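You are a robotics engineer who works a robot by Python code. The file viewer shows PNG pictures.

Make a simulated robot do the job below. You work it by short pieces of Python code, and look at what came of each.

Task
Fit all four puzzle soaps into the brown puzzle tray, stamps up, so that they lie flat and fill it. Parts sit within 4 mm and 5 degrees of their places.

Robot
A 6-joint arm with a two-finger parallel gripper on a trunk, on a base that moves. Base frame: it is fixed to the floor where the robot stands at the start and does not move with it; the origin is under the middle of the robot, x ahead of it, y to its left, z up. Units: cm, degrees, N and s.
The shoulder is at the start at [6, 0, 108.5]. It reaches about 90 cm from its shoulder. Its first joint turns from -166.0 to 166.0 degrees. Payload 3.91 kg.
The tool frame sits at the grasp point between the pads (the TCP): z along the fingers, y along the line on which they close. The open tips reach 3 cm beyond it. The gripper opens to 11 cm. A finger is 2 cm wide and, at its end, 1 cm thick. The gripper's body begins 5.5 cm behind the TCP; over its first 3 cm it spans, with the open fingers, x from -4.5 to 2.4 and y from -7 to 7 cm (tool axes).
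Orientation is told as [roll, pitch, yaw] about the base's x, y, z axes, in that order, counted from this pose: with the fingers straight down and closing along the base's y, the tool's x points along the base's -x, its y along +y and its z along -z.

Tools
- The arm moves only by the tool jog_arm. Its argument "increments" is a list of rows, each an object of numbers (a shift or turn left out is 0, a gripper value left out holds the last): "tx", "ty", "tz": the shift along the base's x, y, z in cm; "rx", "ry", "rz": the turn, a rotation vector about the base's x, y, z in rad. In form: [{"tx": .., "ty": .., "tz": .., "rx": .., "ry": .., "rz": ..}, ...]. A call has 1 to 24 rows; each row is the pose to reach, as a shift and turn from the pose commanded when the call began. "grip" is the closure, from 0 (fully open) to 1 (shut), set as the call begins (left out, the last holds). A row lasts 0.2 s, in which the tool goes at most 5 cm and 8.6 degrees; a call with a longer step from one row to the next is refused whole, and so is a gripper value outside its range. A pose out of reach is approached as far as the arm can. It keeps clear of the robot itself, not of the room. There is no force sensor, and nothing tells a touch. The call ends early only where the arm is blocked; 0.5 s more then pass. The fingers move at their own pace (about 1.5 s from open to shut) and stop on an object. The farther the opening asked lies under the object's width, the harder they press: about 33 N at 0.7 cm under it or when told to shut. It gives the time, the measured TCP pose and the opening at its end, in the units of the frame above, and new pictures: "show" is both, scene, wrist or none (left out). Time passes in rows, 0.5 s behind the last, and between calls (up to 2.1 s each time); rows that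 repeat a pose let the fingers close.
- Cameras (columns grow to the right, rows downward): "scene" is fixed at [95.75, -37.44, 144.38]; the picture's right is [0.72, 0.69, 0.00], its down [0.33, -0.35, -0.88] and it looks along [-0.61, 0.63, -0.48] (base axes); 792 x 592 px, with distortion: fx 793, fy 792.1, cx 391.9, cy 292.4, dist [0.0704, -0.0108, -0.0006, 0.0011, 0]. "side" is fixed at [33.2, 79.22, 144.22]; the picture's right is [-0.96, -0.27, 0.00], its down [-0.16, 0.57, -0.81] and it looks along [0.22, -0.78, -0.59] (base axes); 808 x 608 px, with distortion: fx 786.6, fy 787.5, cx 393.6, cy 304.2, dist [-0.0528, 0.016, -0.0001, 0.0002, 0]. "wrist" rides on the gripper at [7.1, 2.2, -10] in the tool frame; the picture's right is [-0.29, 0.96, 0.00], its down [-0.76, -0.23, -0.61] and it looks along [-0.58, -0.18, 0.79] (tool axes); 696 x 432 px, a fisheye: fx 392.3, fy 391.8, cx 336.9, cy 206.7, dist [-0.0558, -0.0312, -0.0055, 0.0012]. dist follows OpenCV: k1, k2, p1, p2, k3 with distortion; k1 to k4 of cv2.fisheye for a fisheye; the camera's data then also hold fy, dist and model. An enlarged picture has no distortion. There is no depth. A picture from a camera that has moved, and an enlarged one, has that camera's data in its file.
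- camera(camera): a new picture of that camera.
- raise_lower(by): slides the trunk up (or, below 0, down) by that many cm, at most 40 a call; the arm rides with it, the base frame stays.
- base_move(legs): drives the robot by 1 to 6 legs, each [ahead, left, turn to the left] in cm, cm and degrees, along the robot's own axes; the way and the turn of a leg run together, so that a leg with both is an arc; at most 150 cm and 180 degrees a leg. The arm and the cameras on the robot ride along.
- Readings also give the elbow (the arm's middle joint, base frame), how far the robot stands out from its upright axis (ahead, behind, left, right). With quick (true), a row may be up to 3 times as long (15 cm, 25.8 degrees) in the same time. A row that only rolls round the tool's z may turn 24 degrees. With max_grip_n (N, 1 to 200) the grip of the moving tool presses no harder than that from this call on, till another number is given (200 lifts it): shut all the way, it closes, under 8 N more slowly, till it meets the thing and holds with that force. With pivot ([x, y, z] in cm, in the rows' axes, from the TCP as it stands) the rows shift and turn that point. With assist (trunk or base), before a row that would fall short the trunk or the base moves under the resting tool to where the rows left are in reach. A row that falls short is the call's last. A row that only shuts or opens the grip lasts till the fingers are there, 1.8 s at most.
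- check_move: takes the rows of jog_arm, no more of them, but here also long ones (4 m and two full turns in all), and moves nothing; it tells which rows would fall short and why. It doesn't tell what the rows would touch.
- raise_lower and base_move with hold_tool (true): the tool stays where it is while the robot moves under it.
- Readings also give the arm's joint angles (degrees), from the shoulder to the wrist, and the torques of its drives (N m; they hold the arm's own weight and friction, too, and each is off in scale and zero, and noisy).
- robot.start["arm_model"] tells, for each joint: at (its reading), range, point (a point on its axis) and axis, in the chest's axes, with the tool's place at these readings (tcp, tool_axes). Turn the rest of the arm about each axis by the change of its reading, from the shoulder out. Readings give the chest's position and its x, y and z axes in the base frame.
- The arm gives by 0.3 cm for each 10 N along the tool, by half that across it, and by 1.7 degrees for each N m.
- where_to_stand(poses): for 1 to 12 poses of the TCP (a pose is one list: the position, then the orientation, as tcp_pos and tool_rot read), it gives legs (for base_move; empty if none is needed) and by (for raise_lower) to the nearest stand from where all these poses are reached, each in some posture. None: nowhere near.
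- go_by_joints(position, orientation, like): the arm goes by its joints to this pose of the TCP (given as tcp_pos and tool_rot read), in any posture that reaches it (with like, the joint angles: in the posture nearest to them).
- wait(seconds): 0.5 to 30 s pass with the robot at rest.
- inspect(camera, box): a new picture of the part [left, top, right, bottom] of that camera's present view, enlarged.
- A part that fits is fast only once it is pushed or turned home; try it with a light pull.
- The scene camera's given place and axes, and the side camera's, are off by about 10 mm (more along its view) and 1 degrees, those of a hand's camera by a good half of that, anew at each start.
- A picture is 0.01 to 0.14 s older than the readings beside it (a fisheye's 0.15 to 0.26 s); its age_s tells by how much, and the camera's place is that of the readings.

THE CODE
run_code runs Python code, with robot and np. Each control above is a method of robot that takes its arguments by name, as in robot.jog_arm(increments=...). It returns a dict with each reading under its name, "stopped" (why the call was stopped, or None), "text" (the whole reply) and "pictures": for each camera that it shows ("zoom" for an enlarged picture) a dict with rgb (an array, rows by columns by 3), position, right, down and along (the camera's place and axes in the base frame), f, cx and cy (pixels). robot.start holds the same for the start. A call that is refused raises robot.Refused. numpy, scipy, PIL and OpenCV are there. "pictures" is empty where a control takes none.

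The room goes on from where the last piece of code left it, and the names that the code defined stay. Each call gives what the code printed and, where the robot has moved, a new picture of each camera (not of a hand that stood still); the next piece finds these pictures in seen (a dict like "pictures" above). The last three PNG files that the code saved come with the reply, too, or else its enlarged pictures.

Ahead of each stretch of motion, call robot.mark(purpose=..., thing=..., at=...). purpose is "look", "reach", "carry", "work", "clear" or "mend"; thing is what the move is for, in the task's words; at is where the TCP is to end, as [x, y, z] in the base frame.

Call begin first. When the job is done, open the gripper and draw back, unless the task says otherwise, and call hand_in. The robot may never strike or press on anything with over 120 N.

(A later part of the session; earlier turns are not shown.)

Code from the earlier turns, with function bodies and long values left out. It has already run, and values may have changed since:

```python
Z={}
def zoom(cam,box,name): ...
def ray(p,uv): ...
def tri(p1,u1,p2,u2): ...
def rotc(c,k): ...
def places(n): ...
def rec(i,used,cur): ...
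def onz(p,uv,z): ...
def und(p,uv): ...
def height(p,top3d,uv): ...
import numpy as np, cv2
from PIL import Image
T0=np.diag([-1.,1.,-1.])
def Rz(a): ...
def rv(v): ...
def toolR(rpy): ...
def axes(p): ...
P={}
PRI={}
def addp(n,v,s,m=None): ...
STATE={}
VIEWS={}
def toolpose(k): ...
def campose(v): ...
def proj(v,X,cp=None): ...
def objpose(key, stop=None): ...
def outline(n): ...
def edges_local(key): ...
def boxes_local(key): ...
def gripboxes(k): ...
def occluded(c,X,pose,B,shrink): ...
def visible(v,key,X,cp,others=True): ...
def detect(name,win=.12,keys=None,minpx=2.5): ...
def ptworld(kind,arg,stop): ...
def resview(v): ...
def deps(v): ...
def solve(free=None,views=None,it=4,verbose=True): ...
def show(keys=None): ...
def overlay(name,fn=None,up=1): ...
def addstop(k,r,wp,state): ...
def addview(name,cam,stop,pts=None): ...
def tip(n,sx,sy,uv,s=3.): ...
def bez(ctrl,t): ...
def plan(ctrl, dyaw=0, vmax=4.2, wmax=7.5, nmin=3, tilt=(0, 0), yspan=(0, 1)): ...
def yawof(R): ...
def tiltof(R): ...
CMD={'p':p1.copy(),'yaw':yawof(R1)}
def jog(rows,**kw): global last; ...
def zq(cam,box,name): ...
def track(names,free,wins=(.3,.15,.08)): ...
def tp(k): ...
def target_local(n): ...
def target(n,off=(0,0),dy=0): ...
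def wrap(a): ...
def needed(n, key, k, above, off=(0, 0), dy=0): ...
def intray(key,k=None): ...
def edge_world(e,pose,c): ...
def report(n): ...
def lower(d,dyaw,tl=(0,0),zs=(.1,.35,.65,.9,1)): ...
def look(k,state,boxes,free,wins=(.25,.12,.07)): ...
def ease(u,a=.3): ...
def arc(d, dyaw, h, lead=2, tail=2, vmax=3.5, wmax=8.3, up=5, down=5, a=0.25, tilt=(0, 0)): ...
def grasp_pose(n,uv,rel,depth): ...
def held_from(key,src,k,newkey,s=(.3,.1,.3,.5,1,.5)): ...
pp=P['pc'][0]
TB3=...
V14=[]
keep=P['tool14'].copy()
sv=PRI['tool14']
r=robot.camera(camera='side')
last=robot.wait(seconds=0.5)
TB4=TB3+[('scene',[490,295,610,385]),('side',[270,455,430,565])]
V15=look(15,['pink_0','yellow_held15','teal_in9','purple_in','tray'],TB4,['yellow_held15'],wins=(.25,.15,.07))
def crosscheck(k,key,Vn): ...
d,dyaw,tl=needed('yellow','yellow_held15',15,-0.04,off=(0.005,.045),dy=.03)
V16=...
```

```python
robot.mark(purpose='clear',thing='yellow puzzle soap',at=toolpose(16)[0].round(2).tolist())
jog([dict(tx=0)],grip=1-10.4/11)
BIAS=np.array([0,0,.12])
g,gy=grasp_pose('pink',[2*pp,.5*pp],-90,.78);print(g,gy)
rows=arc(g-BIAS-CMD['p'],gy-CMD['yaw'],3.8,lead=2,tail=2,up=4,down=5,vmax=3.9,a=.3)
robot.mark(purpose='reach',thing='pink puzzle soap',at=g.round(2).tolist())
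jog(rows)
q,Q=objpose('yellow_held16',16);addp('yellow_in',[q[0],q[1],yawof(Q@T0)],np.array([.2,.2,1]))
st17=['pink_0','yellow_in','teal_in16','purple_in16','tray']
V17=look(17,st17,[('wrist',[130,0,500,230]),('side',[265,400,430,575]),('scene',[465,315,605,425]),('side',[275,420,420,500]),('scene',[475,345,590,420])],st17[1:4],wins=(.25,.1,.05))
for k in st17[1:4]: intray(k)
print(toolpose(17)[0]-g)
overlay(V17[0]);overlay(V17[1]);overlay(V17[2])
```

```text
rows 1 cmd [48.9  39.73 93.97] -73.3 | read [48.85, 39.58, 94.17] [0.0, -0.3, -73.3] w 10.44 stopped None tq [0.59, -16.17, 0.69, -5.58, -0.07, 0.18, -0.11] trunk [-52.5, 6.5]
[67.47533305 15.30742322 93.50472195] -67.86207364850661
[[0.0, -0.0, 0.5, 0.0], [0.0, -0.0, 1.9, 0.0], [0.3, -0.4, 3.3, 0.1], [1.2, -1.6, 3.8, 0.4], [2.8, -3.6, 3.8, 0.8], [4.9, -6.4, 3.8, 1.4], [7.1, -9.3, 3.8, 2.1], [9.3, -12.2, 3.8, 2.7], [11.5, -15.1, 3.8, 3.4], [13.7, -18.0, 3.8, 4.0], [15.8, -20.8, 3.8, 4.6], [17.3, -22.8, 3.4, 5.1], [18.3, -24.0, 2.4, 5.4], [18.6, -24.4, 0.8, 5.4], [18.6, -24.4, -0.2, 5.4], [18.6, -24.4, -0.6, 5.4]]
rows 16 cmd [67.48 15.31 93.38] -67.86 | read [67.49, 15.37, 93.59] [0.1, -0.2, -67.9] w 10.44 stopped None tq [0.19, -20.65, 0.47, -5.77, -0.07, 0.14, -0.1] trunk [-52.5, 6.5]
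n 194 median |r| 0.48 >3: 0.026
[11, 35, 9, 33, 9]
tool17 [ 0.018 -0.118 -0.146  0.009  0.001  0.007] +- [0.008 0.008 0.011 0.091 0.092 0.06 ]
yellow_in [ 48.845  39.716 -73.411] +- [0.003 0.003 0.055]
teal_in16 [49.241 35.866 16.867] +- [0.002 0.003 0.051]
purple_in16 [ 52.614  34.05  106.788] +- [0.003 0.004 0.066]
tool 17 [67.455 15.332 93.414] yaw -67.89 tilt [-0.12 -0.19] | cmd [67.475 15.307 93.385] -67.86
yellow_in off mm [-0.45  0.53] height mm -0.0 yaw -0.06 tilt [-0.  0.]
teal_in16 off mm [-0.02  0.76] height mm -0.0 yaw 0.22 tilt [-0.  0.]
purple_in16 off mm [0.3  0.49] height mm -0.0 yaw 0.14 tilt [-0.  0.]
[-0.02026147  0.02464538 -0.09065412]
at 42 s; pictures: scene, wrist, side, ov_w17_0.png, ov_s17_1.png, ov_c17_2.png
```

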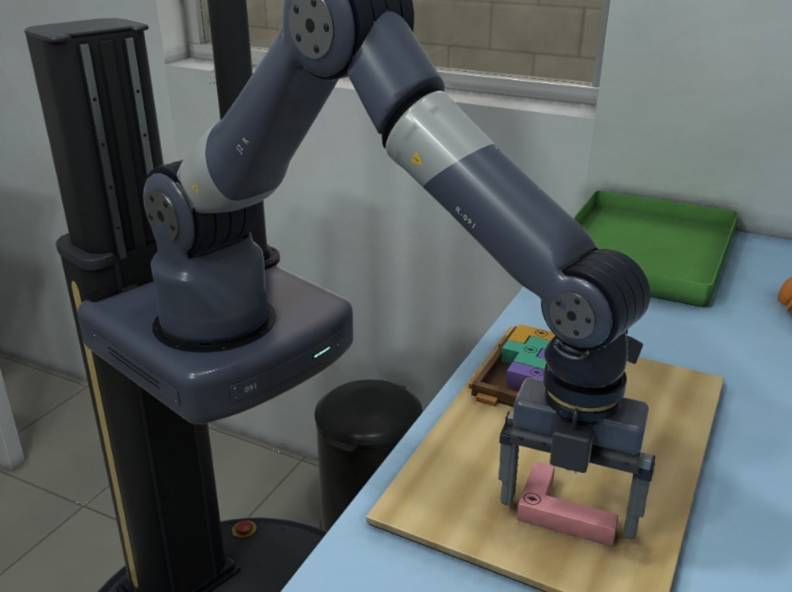

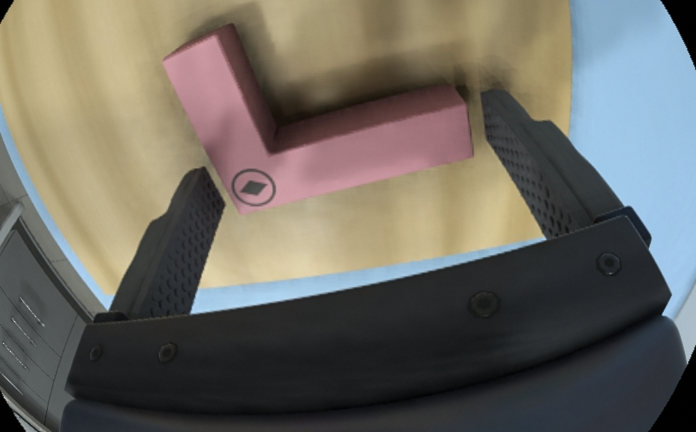

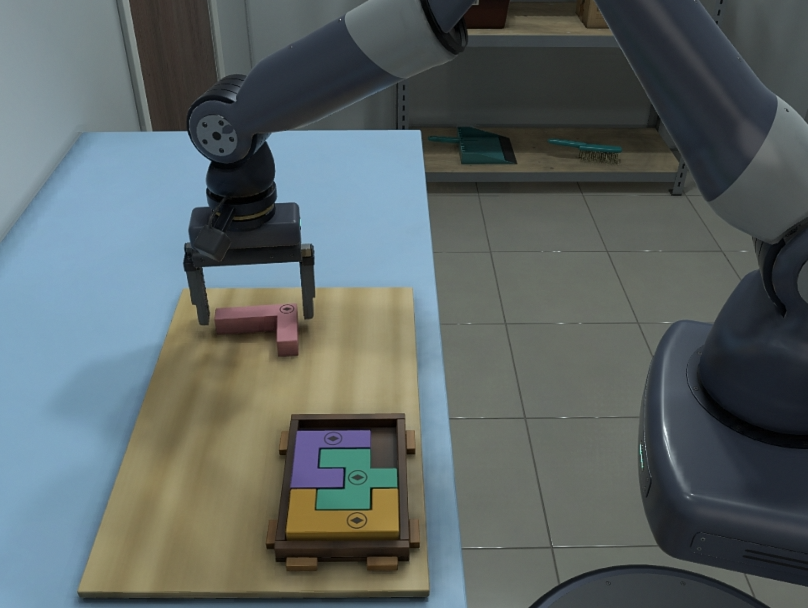

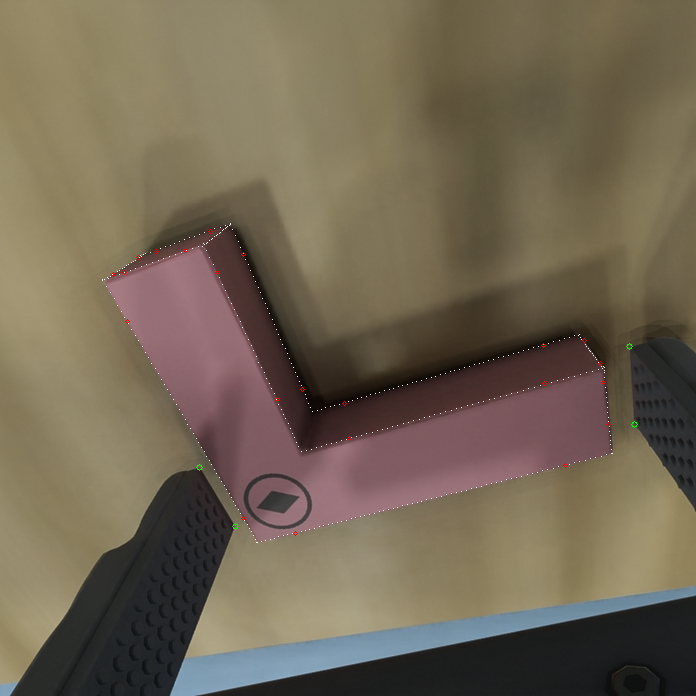

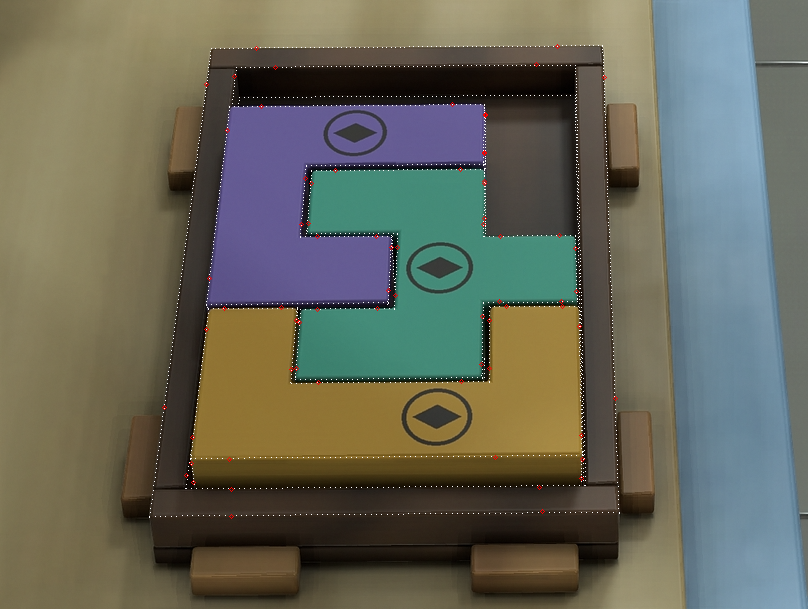

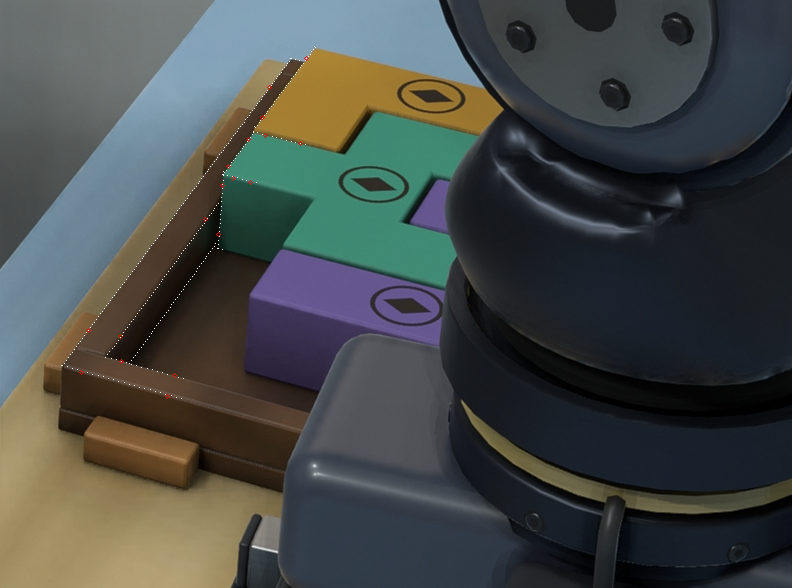

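```python
jog([dict(tx=0)],grip=1,max_grip_n=25)
held_from('pink','pink_0',17,'pink_held')
V18=look(18,['pink_held']+st17[1:],[('wrist',[145,0,490,230]),('side',[190,280,330,370]),('scene',[495,450,645,555])],['pink_held'])
d,dyaw,tl=needed('pink','pink_held',18,2.182+.45,off=(0,.02));print(d,dyaw,tl,P['pink_held'])
assert abs(last['gripper_width']-9.07)<.15 and abs(dyaw+5.5)<2
robot.mark(purpose='carry',thing='pink puzzle soap',at=(toolpose(18)[0]+d-[0,0,2.63]).round(2).tolist())
jog(arc(d+[.04,-.02,-.02],dyaw,4.6,lead=1,tail=2,up=4,down=5,vmax=3.0,a=.35))
addp('pink_held19',P['pink_held'],np.array([.1,.05,.1,.5,1.5,.5]))
TB5=[('wrist',[145,0,490,230]),('wrist',[360,0,520,180]),('wrist',[130,0,310,200]),('side',[260,390,440,580]),('scene',[460,310,610,430]),('scene',[465,330,585,420])]
V19=look(19,['pink_held19']+st17[1:],TB5,['pink_held19'],wins=(.35,.15,.07));intray('pink_held19',19);crosscheck(19,'pink_held19',V19)
overlay(V19[0],up=2);overlay(V19[3]);overlay(V19[5])
```

```text
rows 1 cmd [67.48 15.31 93.38] -67.86 | read [67.49, 15.4, 93.58] [-0.1, -0.3, -68.0] w 9.03 stopped None tq [0.58, -20.22, 0.59, -6.39, -0.11, 0.2, -0.12] trunk [-52.5, 6.5]
n 50 median |r| 0.41 >3: 0.0
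[9, 8, 8]
tool18 [-0.093 -0.022 -0.018 -0.01   0.013  0.026] +- [0.01  0.01  0.013 0.094 0.092 0.073]
pink_held [-1.0190e+00 -1.1400e+00 -2.2060e+00  8.4000e-02  3.5000e-02  9.0044e+01] +- [0.006 0.008 0.012 0.114 0.159 0.068]
tool 18 [67.399 15.42  93.501] yaw -67.96 tilt [-0.23  0.01] | cmd [67.475 15.307 93.385] -67.86
[-15.47547256  14.13567069   3.23554864] -5.435070744126165 [0.17488459 0.04354224] [-1.01893755e+00 -1.13977557e+00 -2.20647493e+00  8.44406308e-02
  3.53664841e-02  9.00440711e+01]
[[-0.0, 0.0, 0.6, -0.0], [-0.3, 0.3, 2.3, -0.1], [-1.1, 1.0, 4.0, -0.4], [-2.5, 2.3, 4.6, -0.9], [-4.5, 4.1, 4.6, -1.6], [-6.6, 6.1, 4.6, -2.3], [-8.8, 8.0, 4.6, -3.1], [-11.0, 10.0, 4.6, -3.9], [-12.9, 11.8, 4.6, -4.5], [-14.3, 13.1, 4.5, -5.0], [-15.2, 13.9, 4.2, -5.3], [-15.4, 14.1, 3.7, -5.4], [-15.4, 14.1, 3.3, -5.4], [-15.4, 14.1, 3.2, -5.4]]
rows 14 cmd [52.04 29.42 96.6 ] -73.3 | read [52.06, 29.6, 96.69] [-0.2, -0.3, -73.2] w 9.03 stopped None tq [0.71, -15.49, 0.45, -5.68, -0.03, 0.05, -0.16] trunk [-52.5, 6.5]
n 338 median |r| 0.61 >3: 0.015
[31, 10, 18, 44, 35, 31]
tool19 [-0.04  -0.101  0.053  0.147  0.104  0.044] +- [0.006 0.007 0.007 0.076 0.063 0.031]
pink_held19 [-1.0040e+00 -1.1420e+00 -2.2540e+00  1.5200e-01 -2.3000e-02  8.9928e+01] +- [0.004 0.004 0.007 0.091 0.109 0.042]
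tool 19 [51.957 29.524 96.703] yaw -73.13 tilt [-0.24  0.13] | cmd [52.04  29.423 96.6  ] -73.3
pink_held19 off mm [ 0.11 -0.45] height mm 25.5 yaw 0.15 tilt [-0.21  0.05]
wrist only: pink_held19 off mm [ 0.23 -0.15] height mm 26.53 yaw 0.15 tilt [-0.18  0.31]
fixed only: pink_held19 off mm [ 0.18 -0.63] height mm 25.53 yaw 0.21 tilt [-0.21  0.05]
at 46 s; pictures: scene, wrist, side, ov_w19_0.png, ov_s19_3.png, ov_c19_5.png
```

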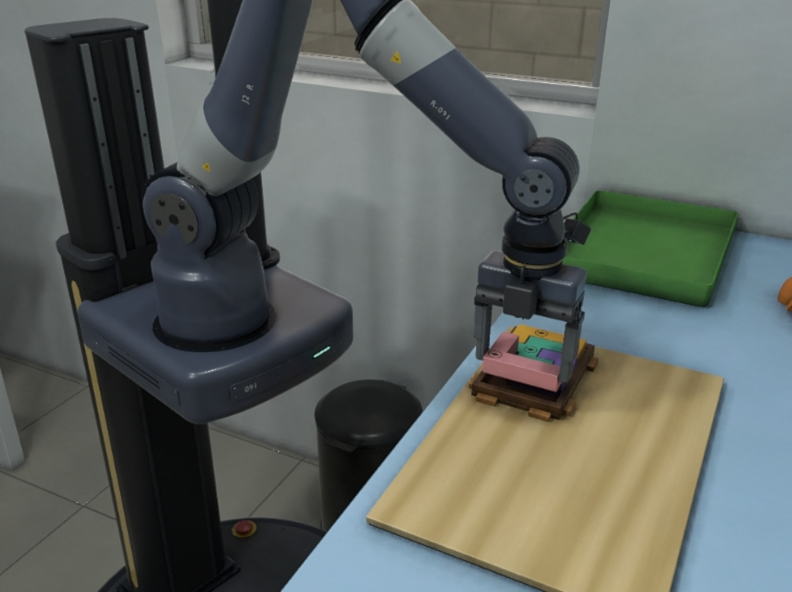

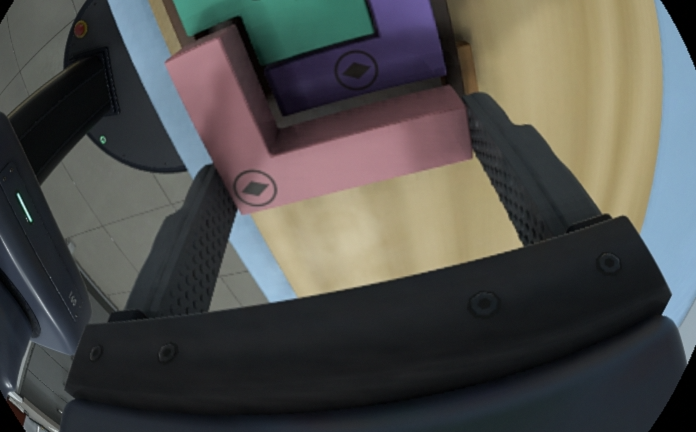

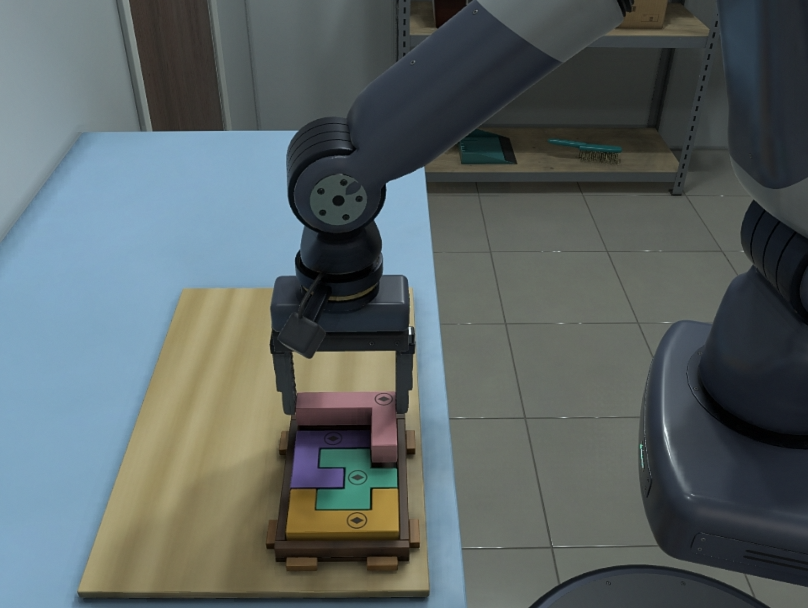

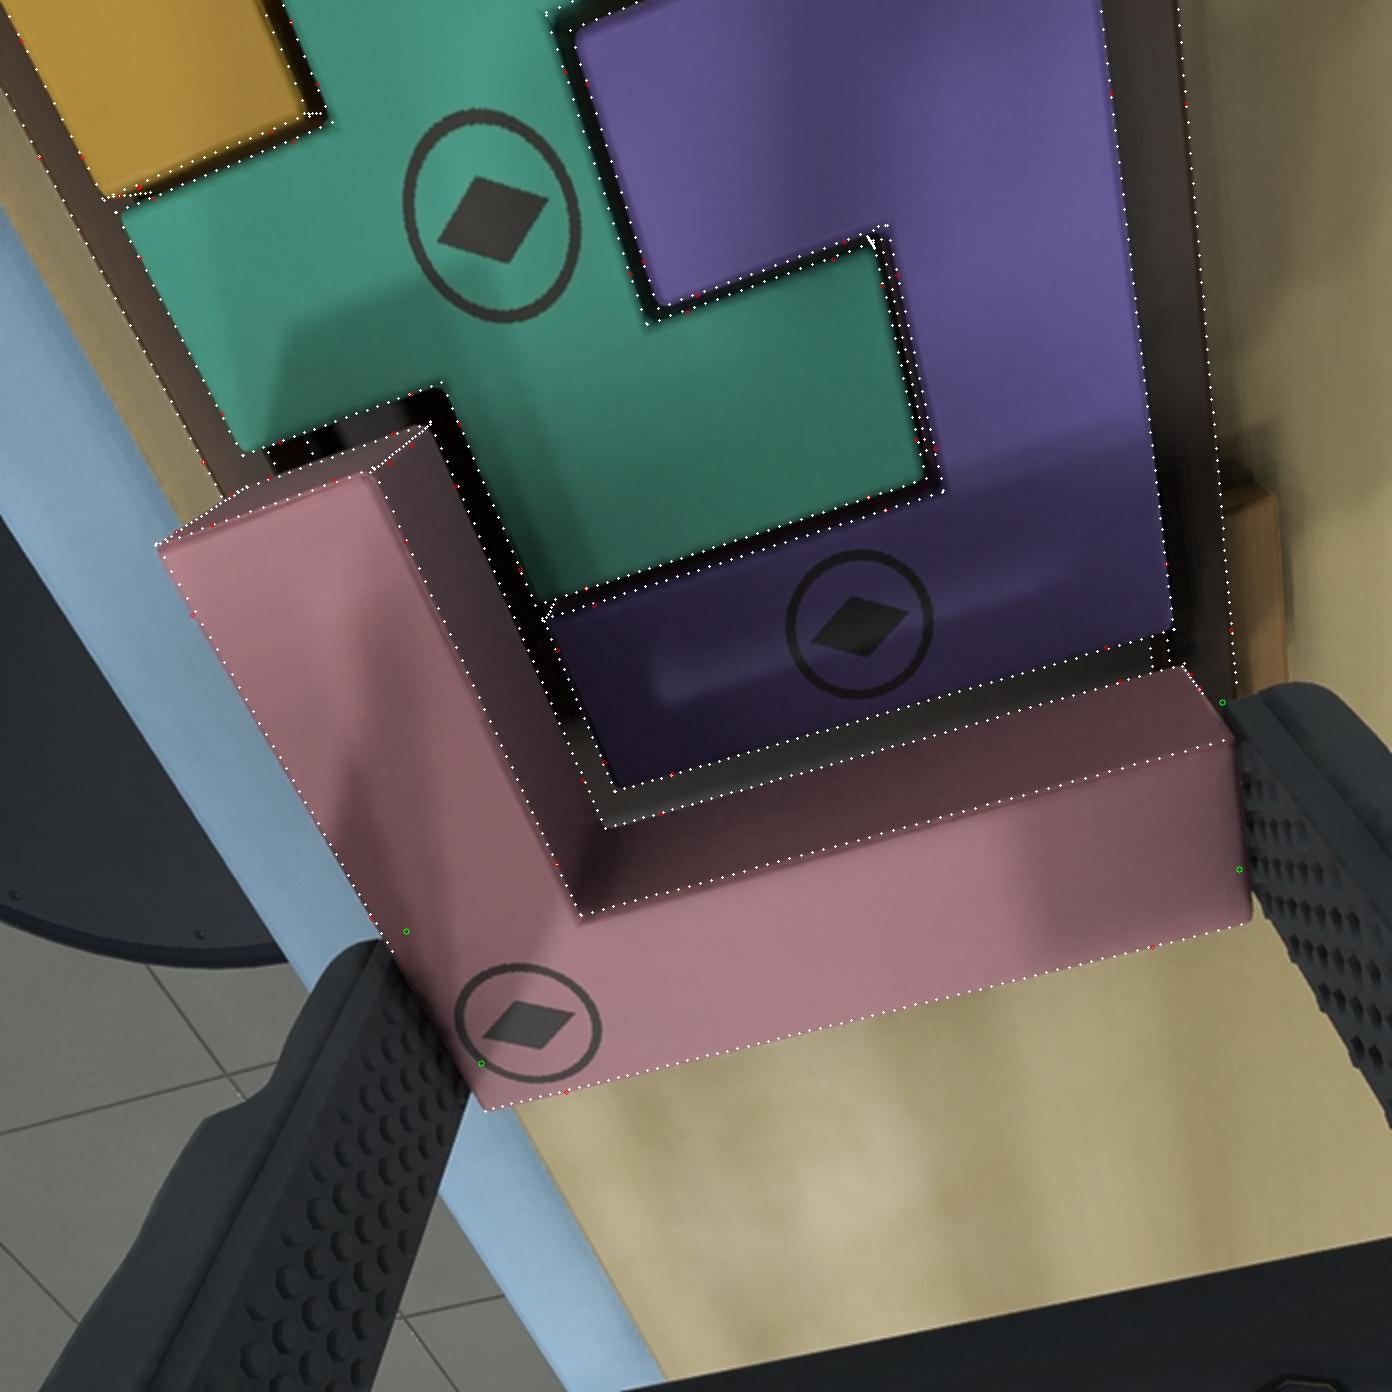

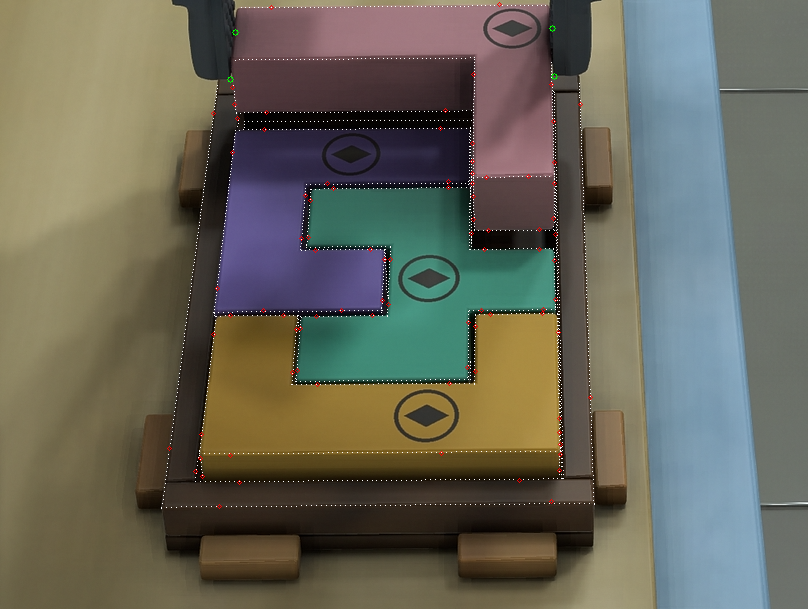

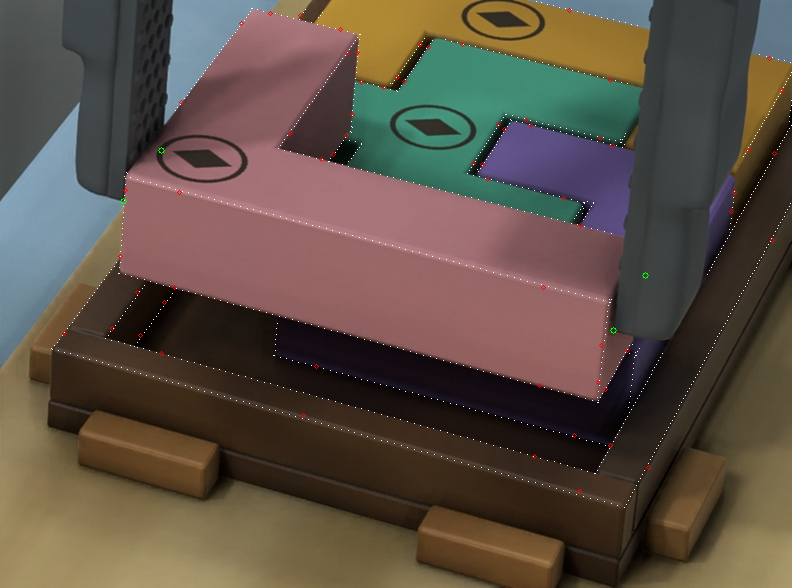

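```python
d,dyaw,tl=needed('pink','pink_held19',19,-0.06,off=(0.005,.025),dy=.08);print(d,dyaw,tl)
robot.mark(purpose='carry',thing='pink puzzle soap',at=(toolpose(19)[0]+d).round(2).tolist())
jog(lower(d,0,zs=(.03,.1,.2,.32,.45,.58,.72,.85,.95,1)))
addp('pink_held20',P['pink_held19'],np.array([.1,.05,.2,.5,1.5,.5]))
V20=look(20,['pink_held20']+st17[1:],TB5,['pink_held20'],wins=(.2,.1,.05));intray('pink_held20',20);crosscheck(20,'pink_held20',V20)
overlay(V20[0]);overlay(V20[3]);overlay(V20[5])
```

```text
[-0.02637611  0.05549388 -2.61264527] -0.06794142695423488 [0.21659104 0.01719348]
rows 10 cmd [52.01 29.48 93.99] -73.3 | read [52.01, 29.51, 94.14] [-0.1, -0.1, -73.2] w 9.03 stopped None tq [0.5, -15.44, 0.63, -5.12, -0.06, -0.03, -0.17] trunk [-52.5, 6.5]
n 266 median |r| 0.7 >3: 0.034
[22, 10, 14, 39, 25, 23]
tool20 [-0.121 -0.032  0.18   0.068 -0.181 -0.054] +- [0.004 0.004 0.007 0.068 0.063 0.035]
pink_held20 [-0.976 -1.092 -2.321  0.317  0.803 89.628] +- [0.005 0.005 0.007 0.1   0.174 0.076]
tool 20 [51.853 29.559 94.258] yaw -73.22 tilt [-0.13 -0.12] | cmd [52.013 29.479 93.988] -73.3
pink_held20 off mm [-0.15 -0.08] height mm 0.34 yaw -0.24 tilt [ 0.65 -0.39]
wrist only: pink_held20 off mm [-0.68  0.35] height mm 1.4 yaw 0.16 tilt [-0.73 -0.24]
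fixed only: pink_held20 off mm [-0.13  0.03] height mm 0.2 yaw -0.06 tilt [ 0.65 -0.39]
at 48 s; pictures: scene, wrist, side, ov_w20_0.png, ov_s20_3.png, ov_c20_5.png
```

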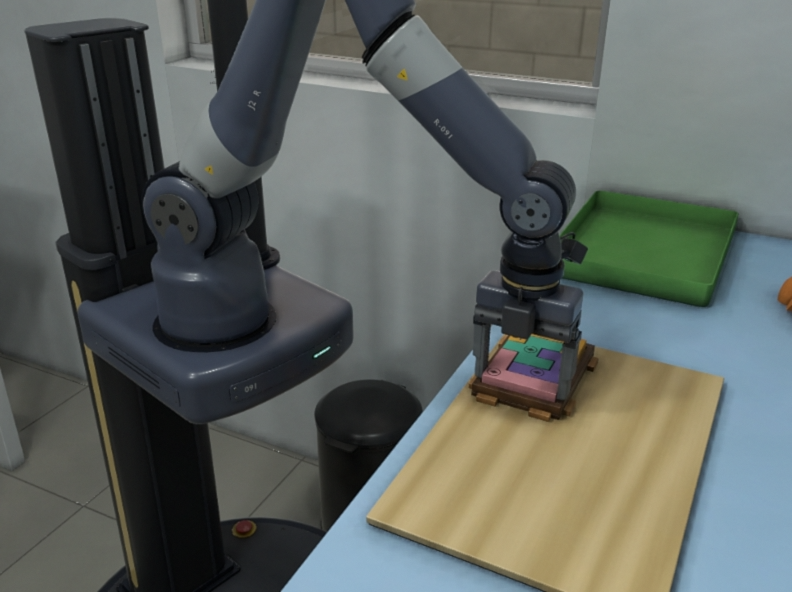

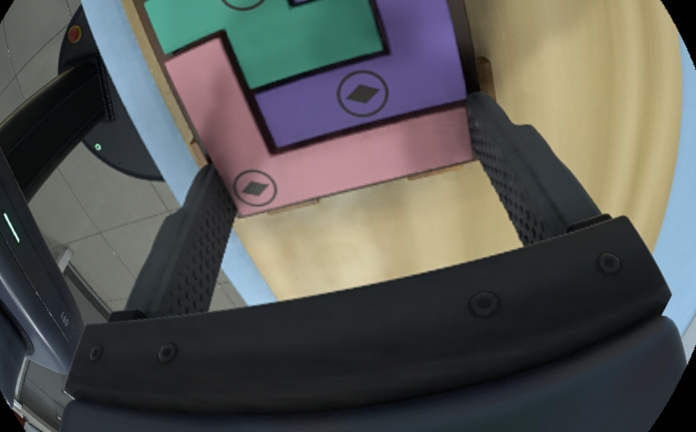

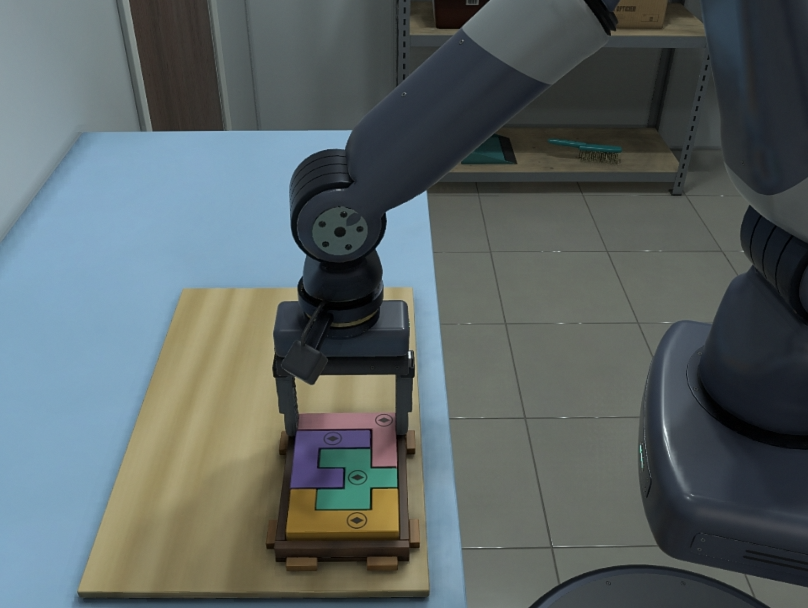

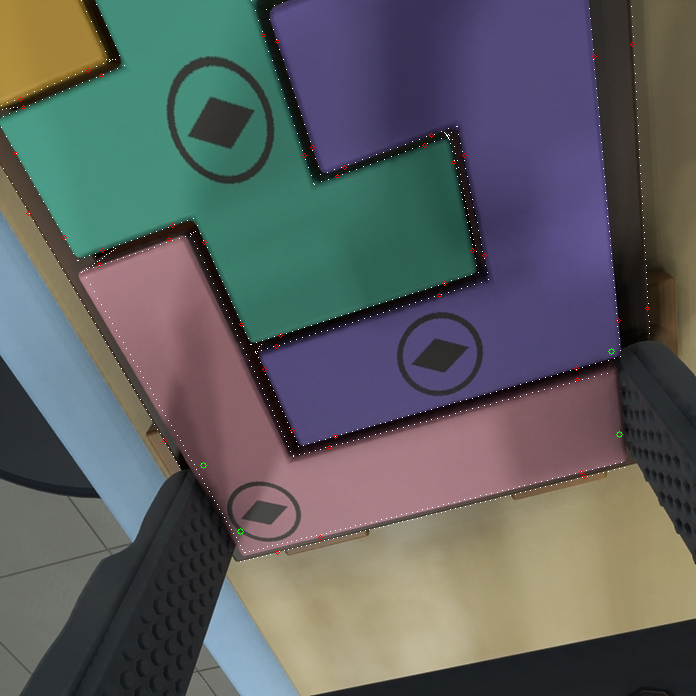

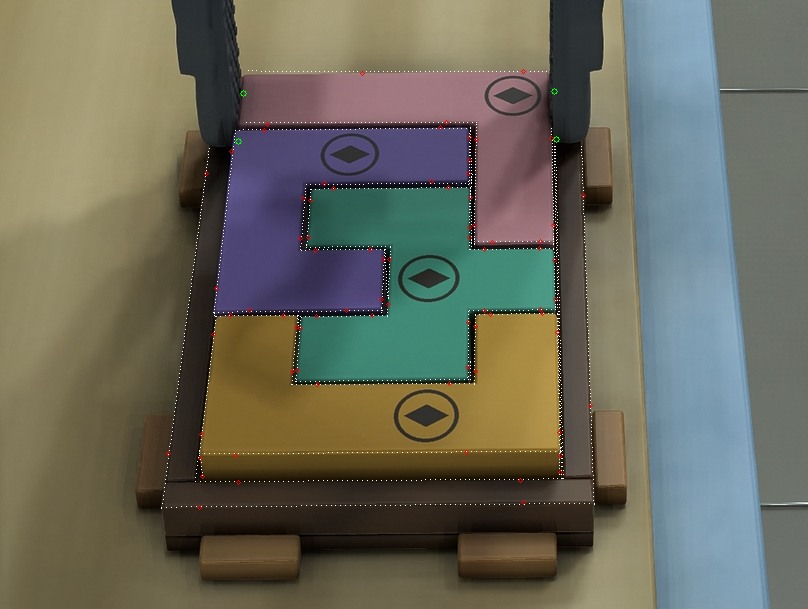

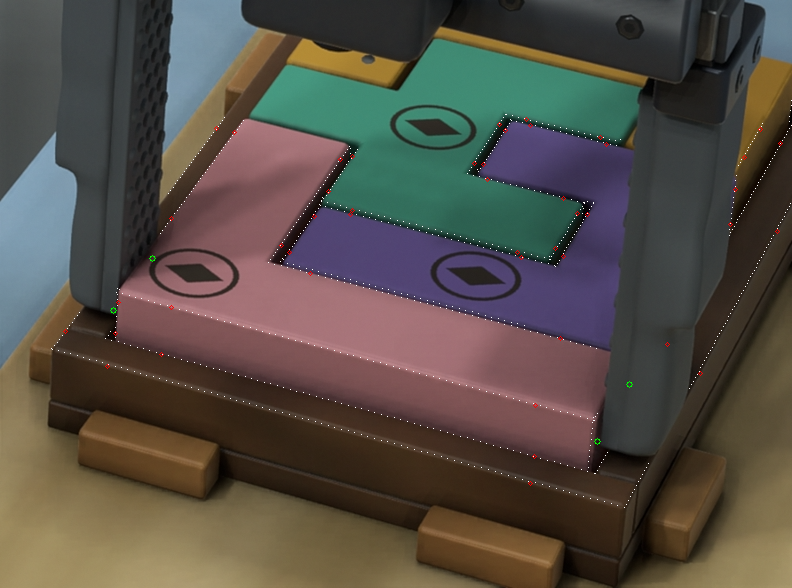

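```python
robot.mark(purpose='clear',thing='pink puzzle soap',at=(toolpose(20)[0]+[0,0,13]).round(2).tolist())
jog([dict(tx=0)]+[dict(tz=z) for z in (.6,2.2,4.8,7.8,10.6,12.4,13)],grip=0)
fr=[]
for n,key in (('pink',None),('yellow','yellow_in'),('teal','teal_in16'),('purple','purple_in16')):
    if key: q,Q=objpose(key);a=yawof(Q@T0)
    else: q,a=target('pink')
    addp(n+'_free',np.r_[q,0,0,a],np.array([.4,.4,.4,3,3,3]));fr.append(n+'_free')
V21=look(21,fr+['tray'],[('wrist',[180,0,400,130]),('side',[265,400,430,575]),('scene',[465,315,605,425])],fr,wins=(.12,.07,.05))
for k in fr: intray(k)
for n in V21: Image.fromarray(Z[n]['rgb']).save(n+'.png')
```

```text
rows 8 cmd [ 52.01  29.48 106.99] -73.3 | read [51.83, 29.49, 107.09] [-0.1, -0.2, -73.2] w 11.0 stopped None tq [0.76, -13.05, 0.66, -6.75, -0.04, -0.01, -0.18] trunk [-52.5, 6.5]
n 192 median |r| 0.63 >3: 0.026
[16, 39, 41]
tool21 [ 0.032  0.03  -0.096  0.024 -0.027  0.097] +- [0.025 0.024 0.023 0.089 0.09  0.059]
pink_free [5.0539e+01 3.0187e+01 9.1884e+01 4.7400e-01 5.0000e-03 1.6892e+01] +- [0.004 0.005 0.005 0.133 0.079 0.059]
yellow_free [ 4.8849e+01  3.9703e+01  9.1885e+01 -1.3800e-01 -9.0000e-03 -7.3362e+01] +- [0.004 0.009 0.005 0.221 0.107 0.073]
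teal_free [4.9243e+01 3.5864e+01 9.1888e+01 9.0000e-03 1.4000e-02 1.6823e+01] +- [0.003 0.004 0.003 0.096 0.088 0.058]
purple_free [ 52.651  34.01   91.887   0.322   0.202 106.962] +- [0.004 0.006 0.006 0.108 0.148 0.064]
tool 21 [ 51.92   29.57  106.994] yaw -73.1 tilt [-0.14 -0.03] | cmd [ 52.013  29.479 106.988] -73.3
pink_free off mm [-0.03  0.03] height mm -0.15 yaw 0.25 tilt [ 0.46 -0.13]
yellow_free off mm [-0.44  0.38] height mm -0.14 yaw -0.01 tilt [-0.14  0.03]
teal_free off mm [-0.01  0.74] height mm -0.12 yaw 0.18 tilt [0.01 0.01]
purple_free off mm [ 0.54 -0.  ] height mm -0.13 yaw 0.32 tilt [0.37 0.1 ]
at 51 s; pictures: scene, wrist, side, w21_0.png, s21_1.png, c21_2.png
```

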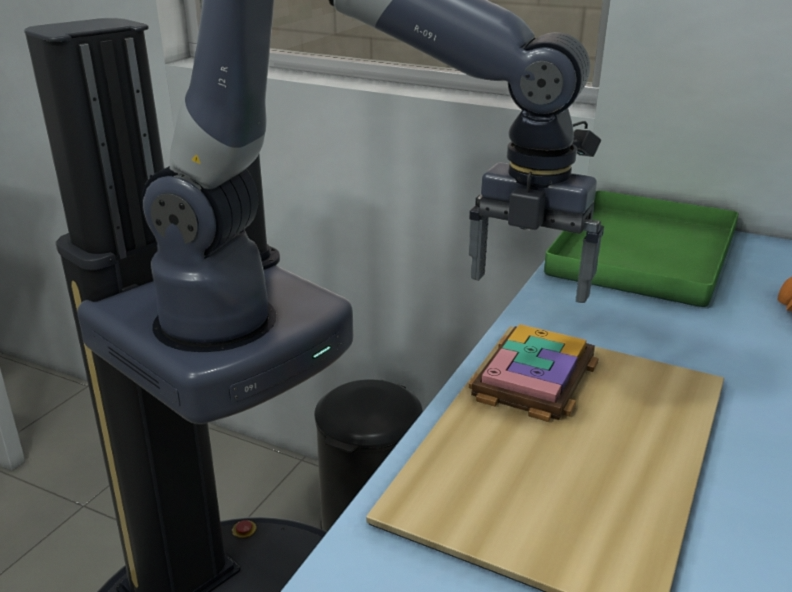

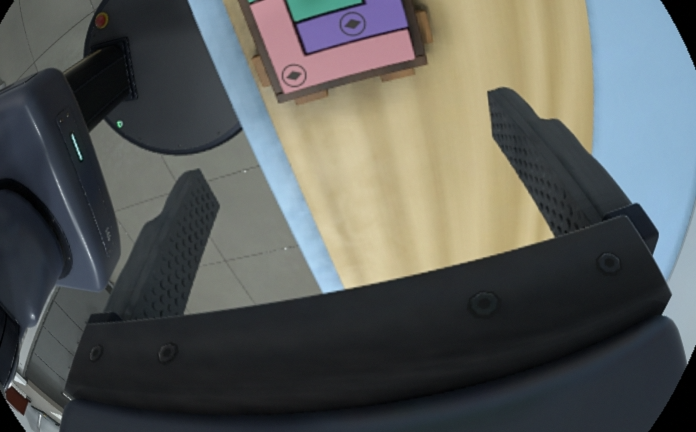

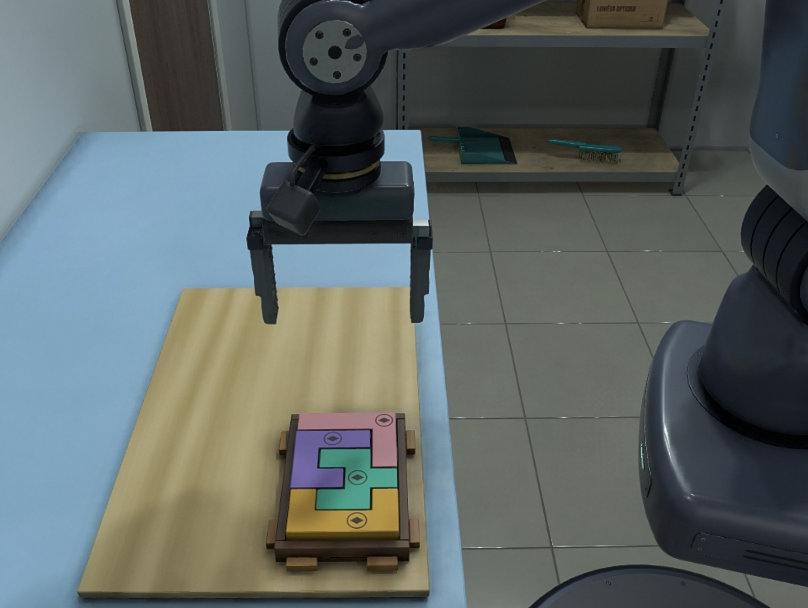

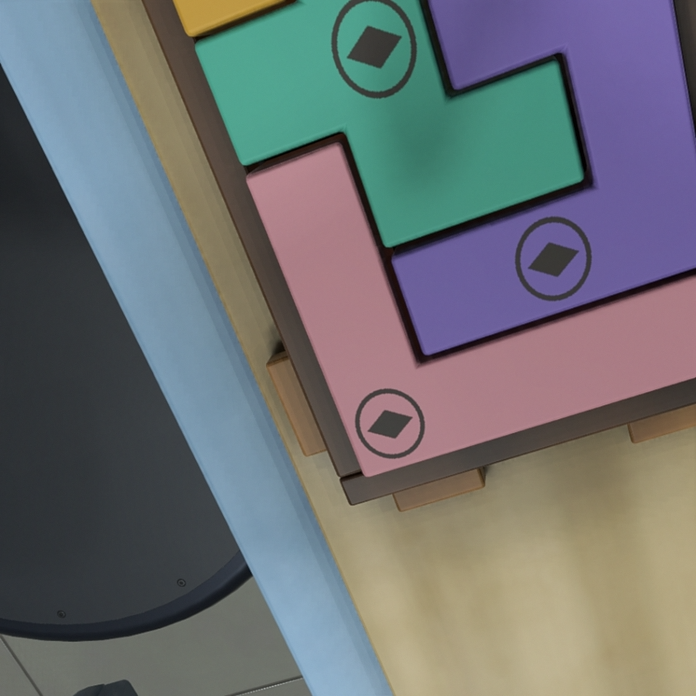

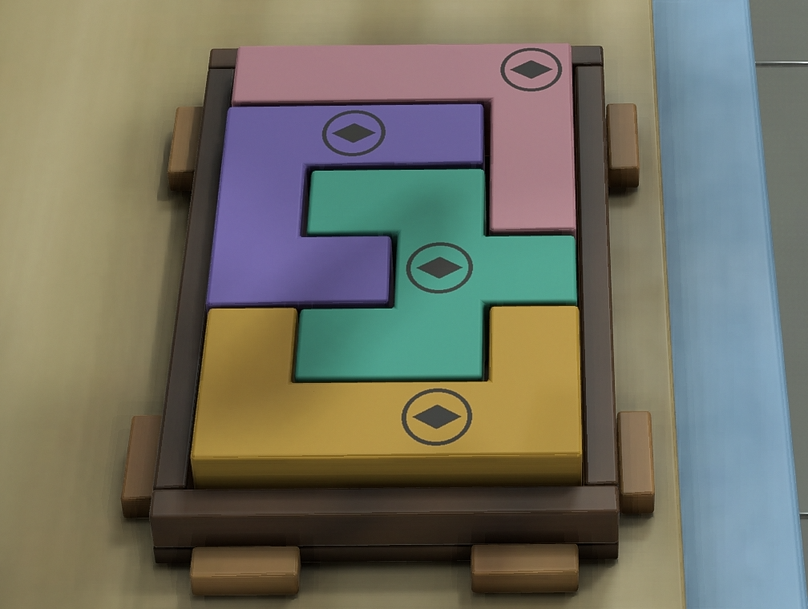

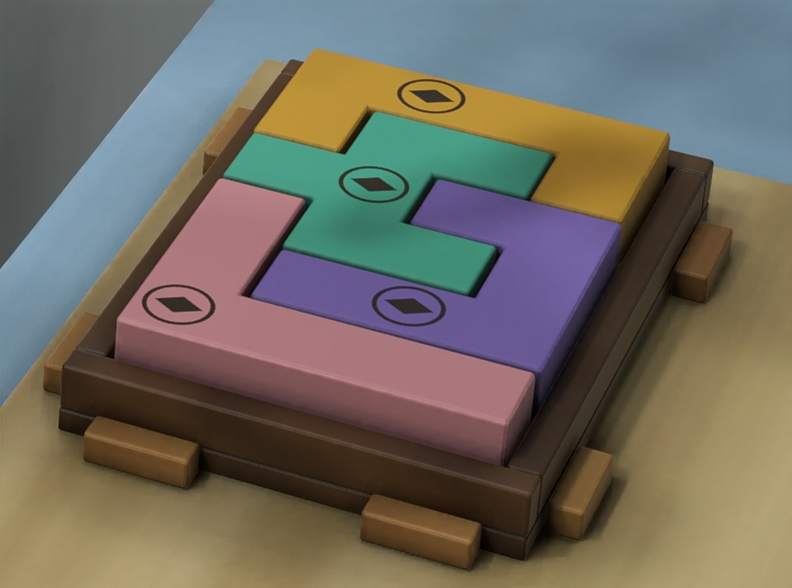

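Request:
hand_in()

```text
Handed in.
```

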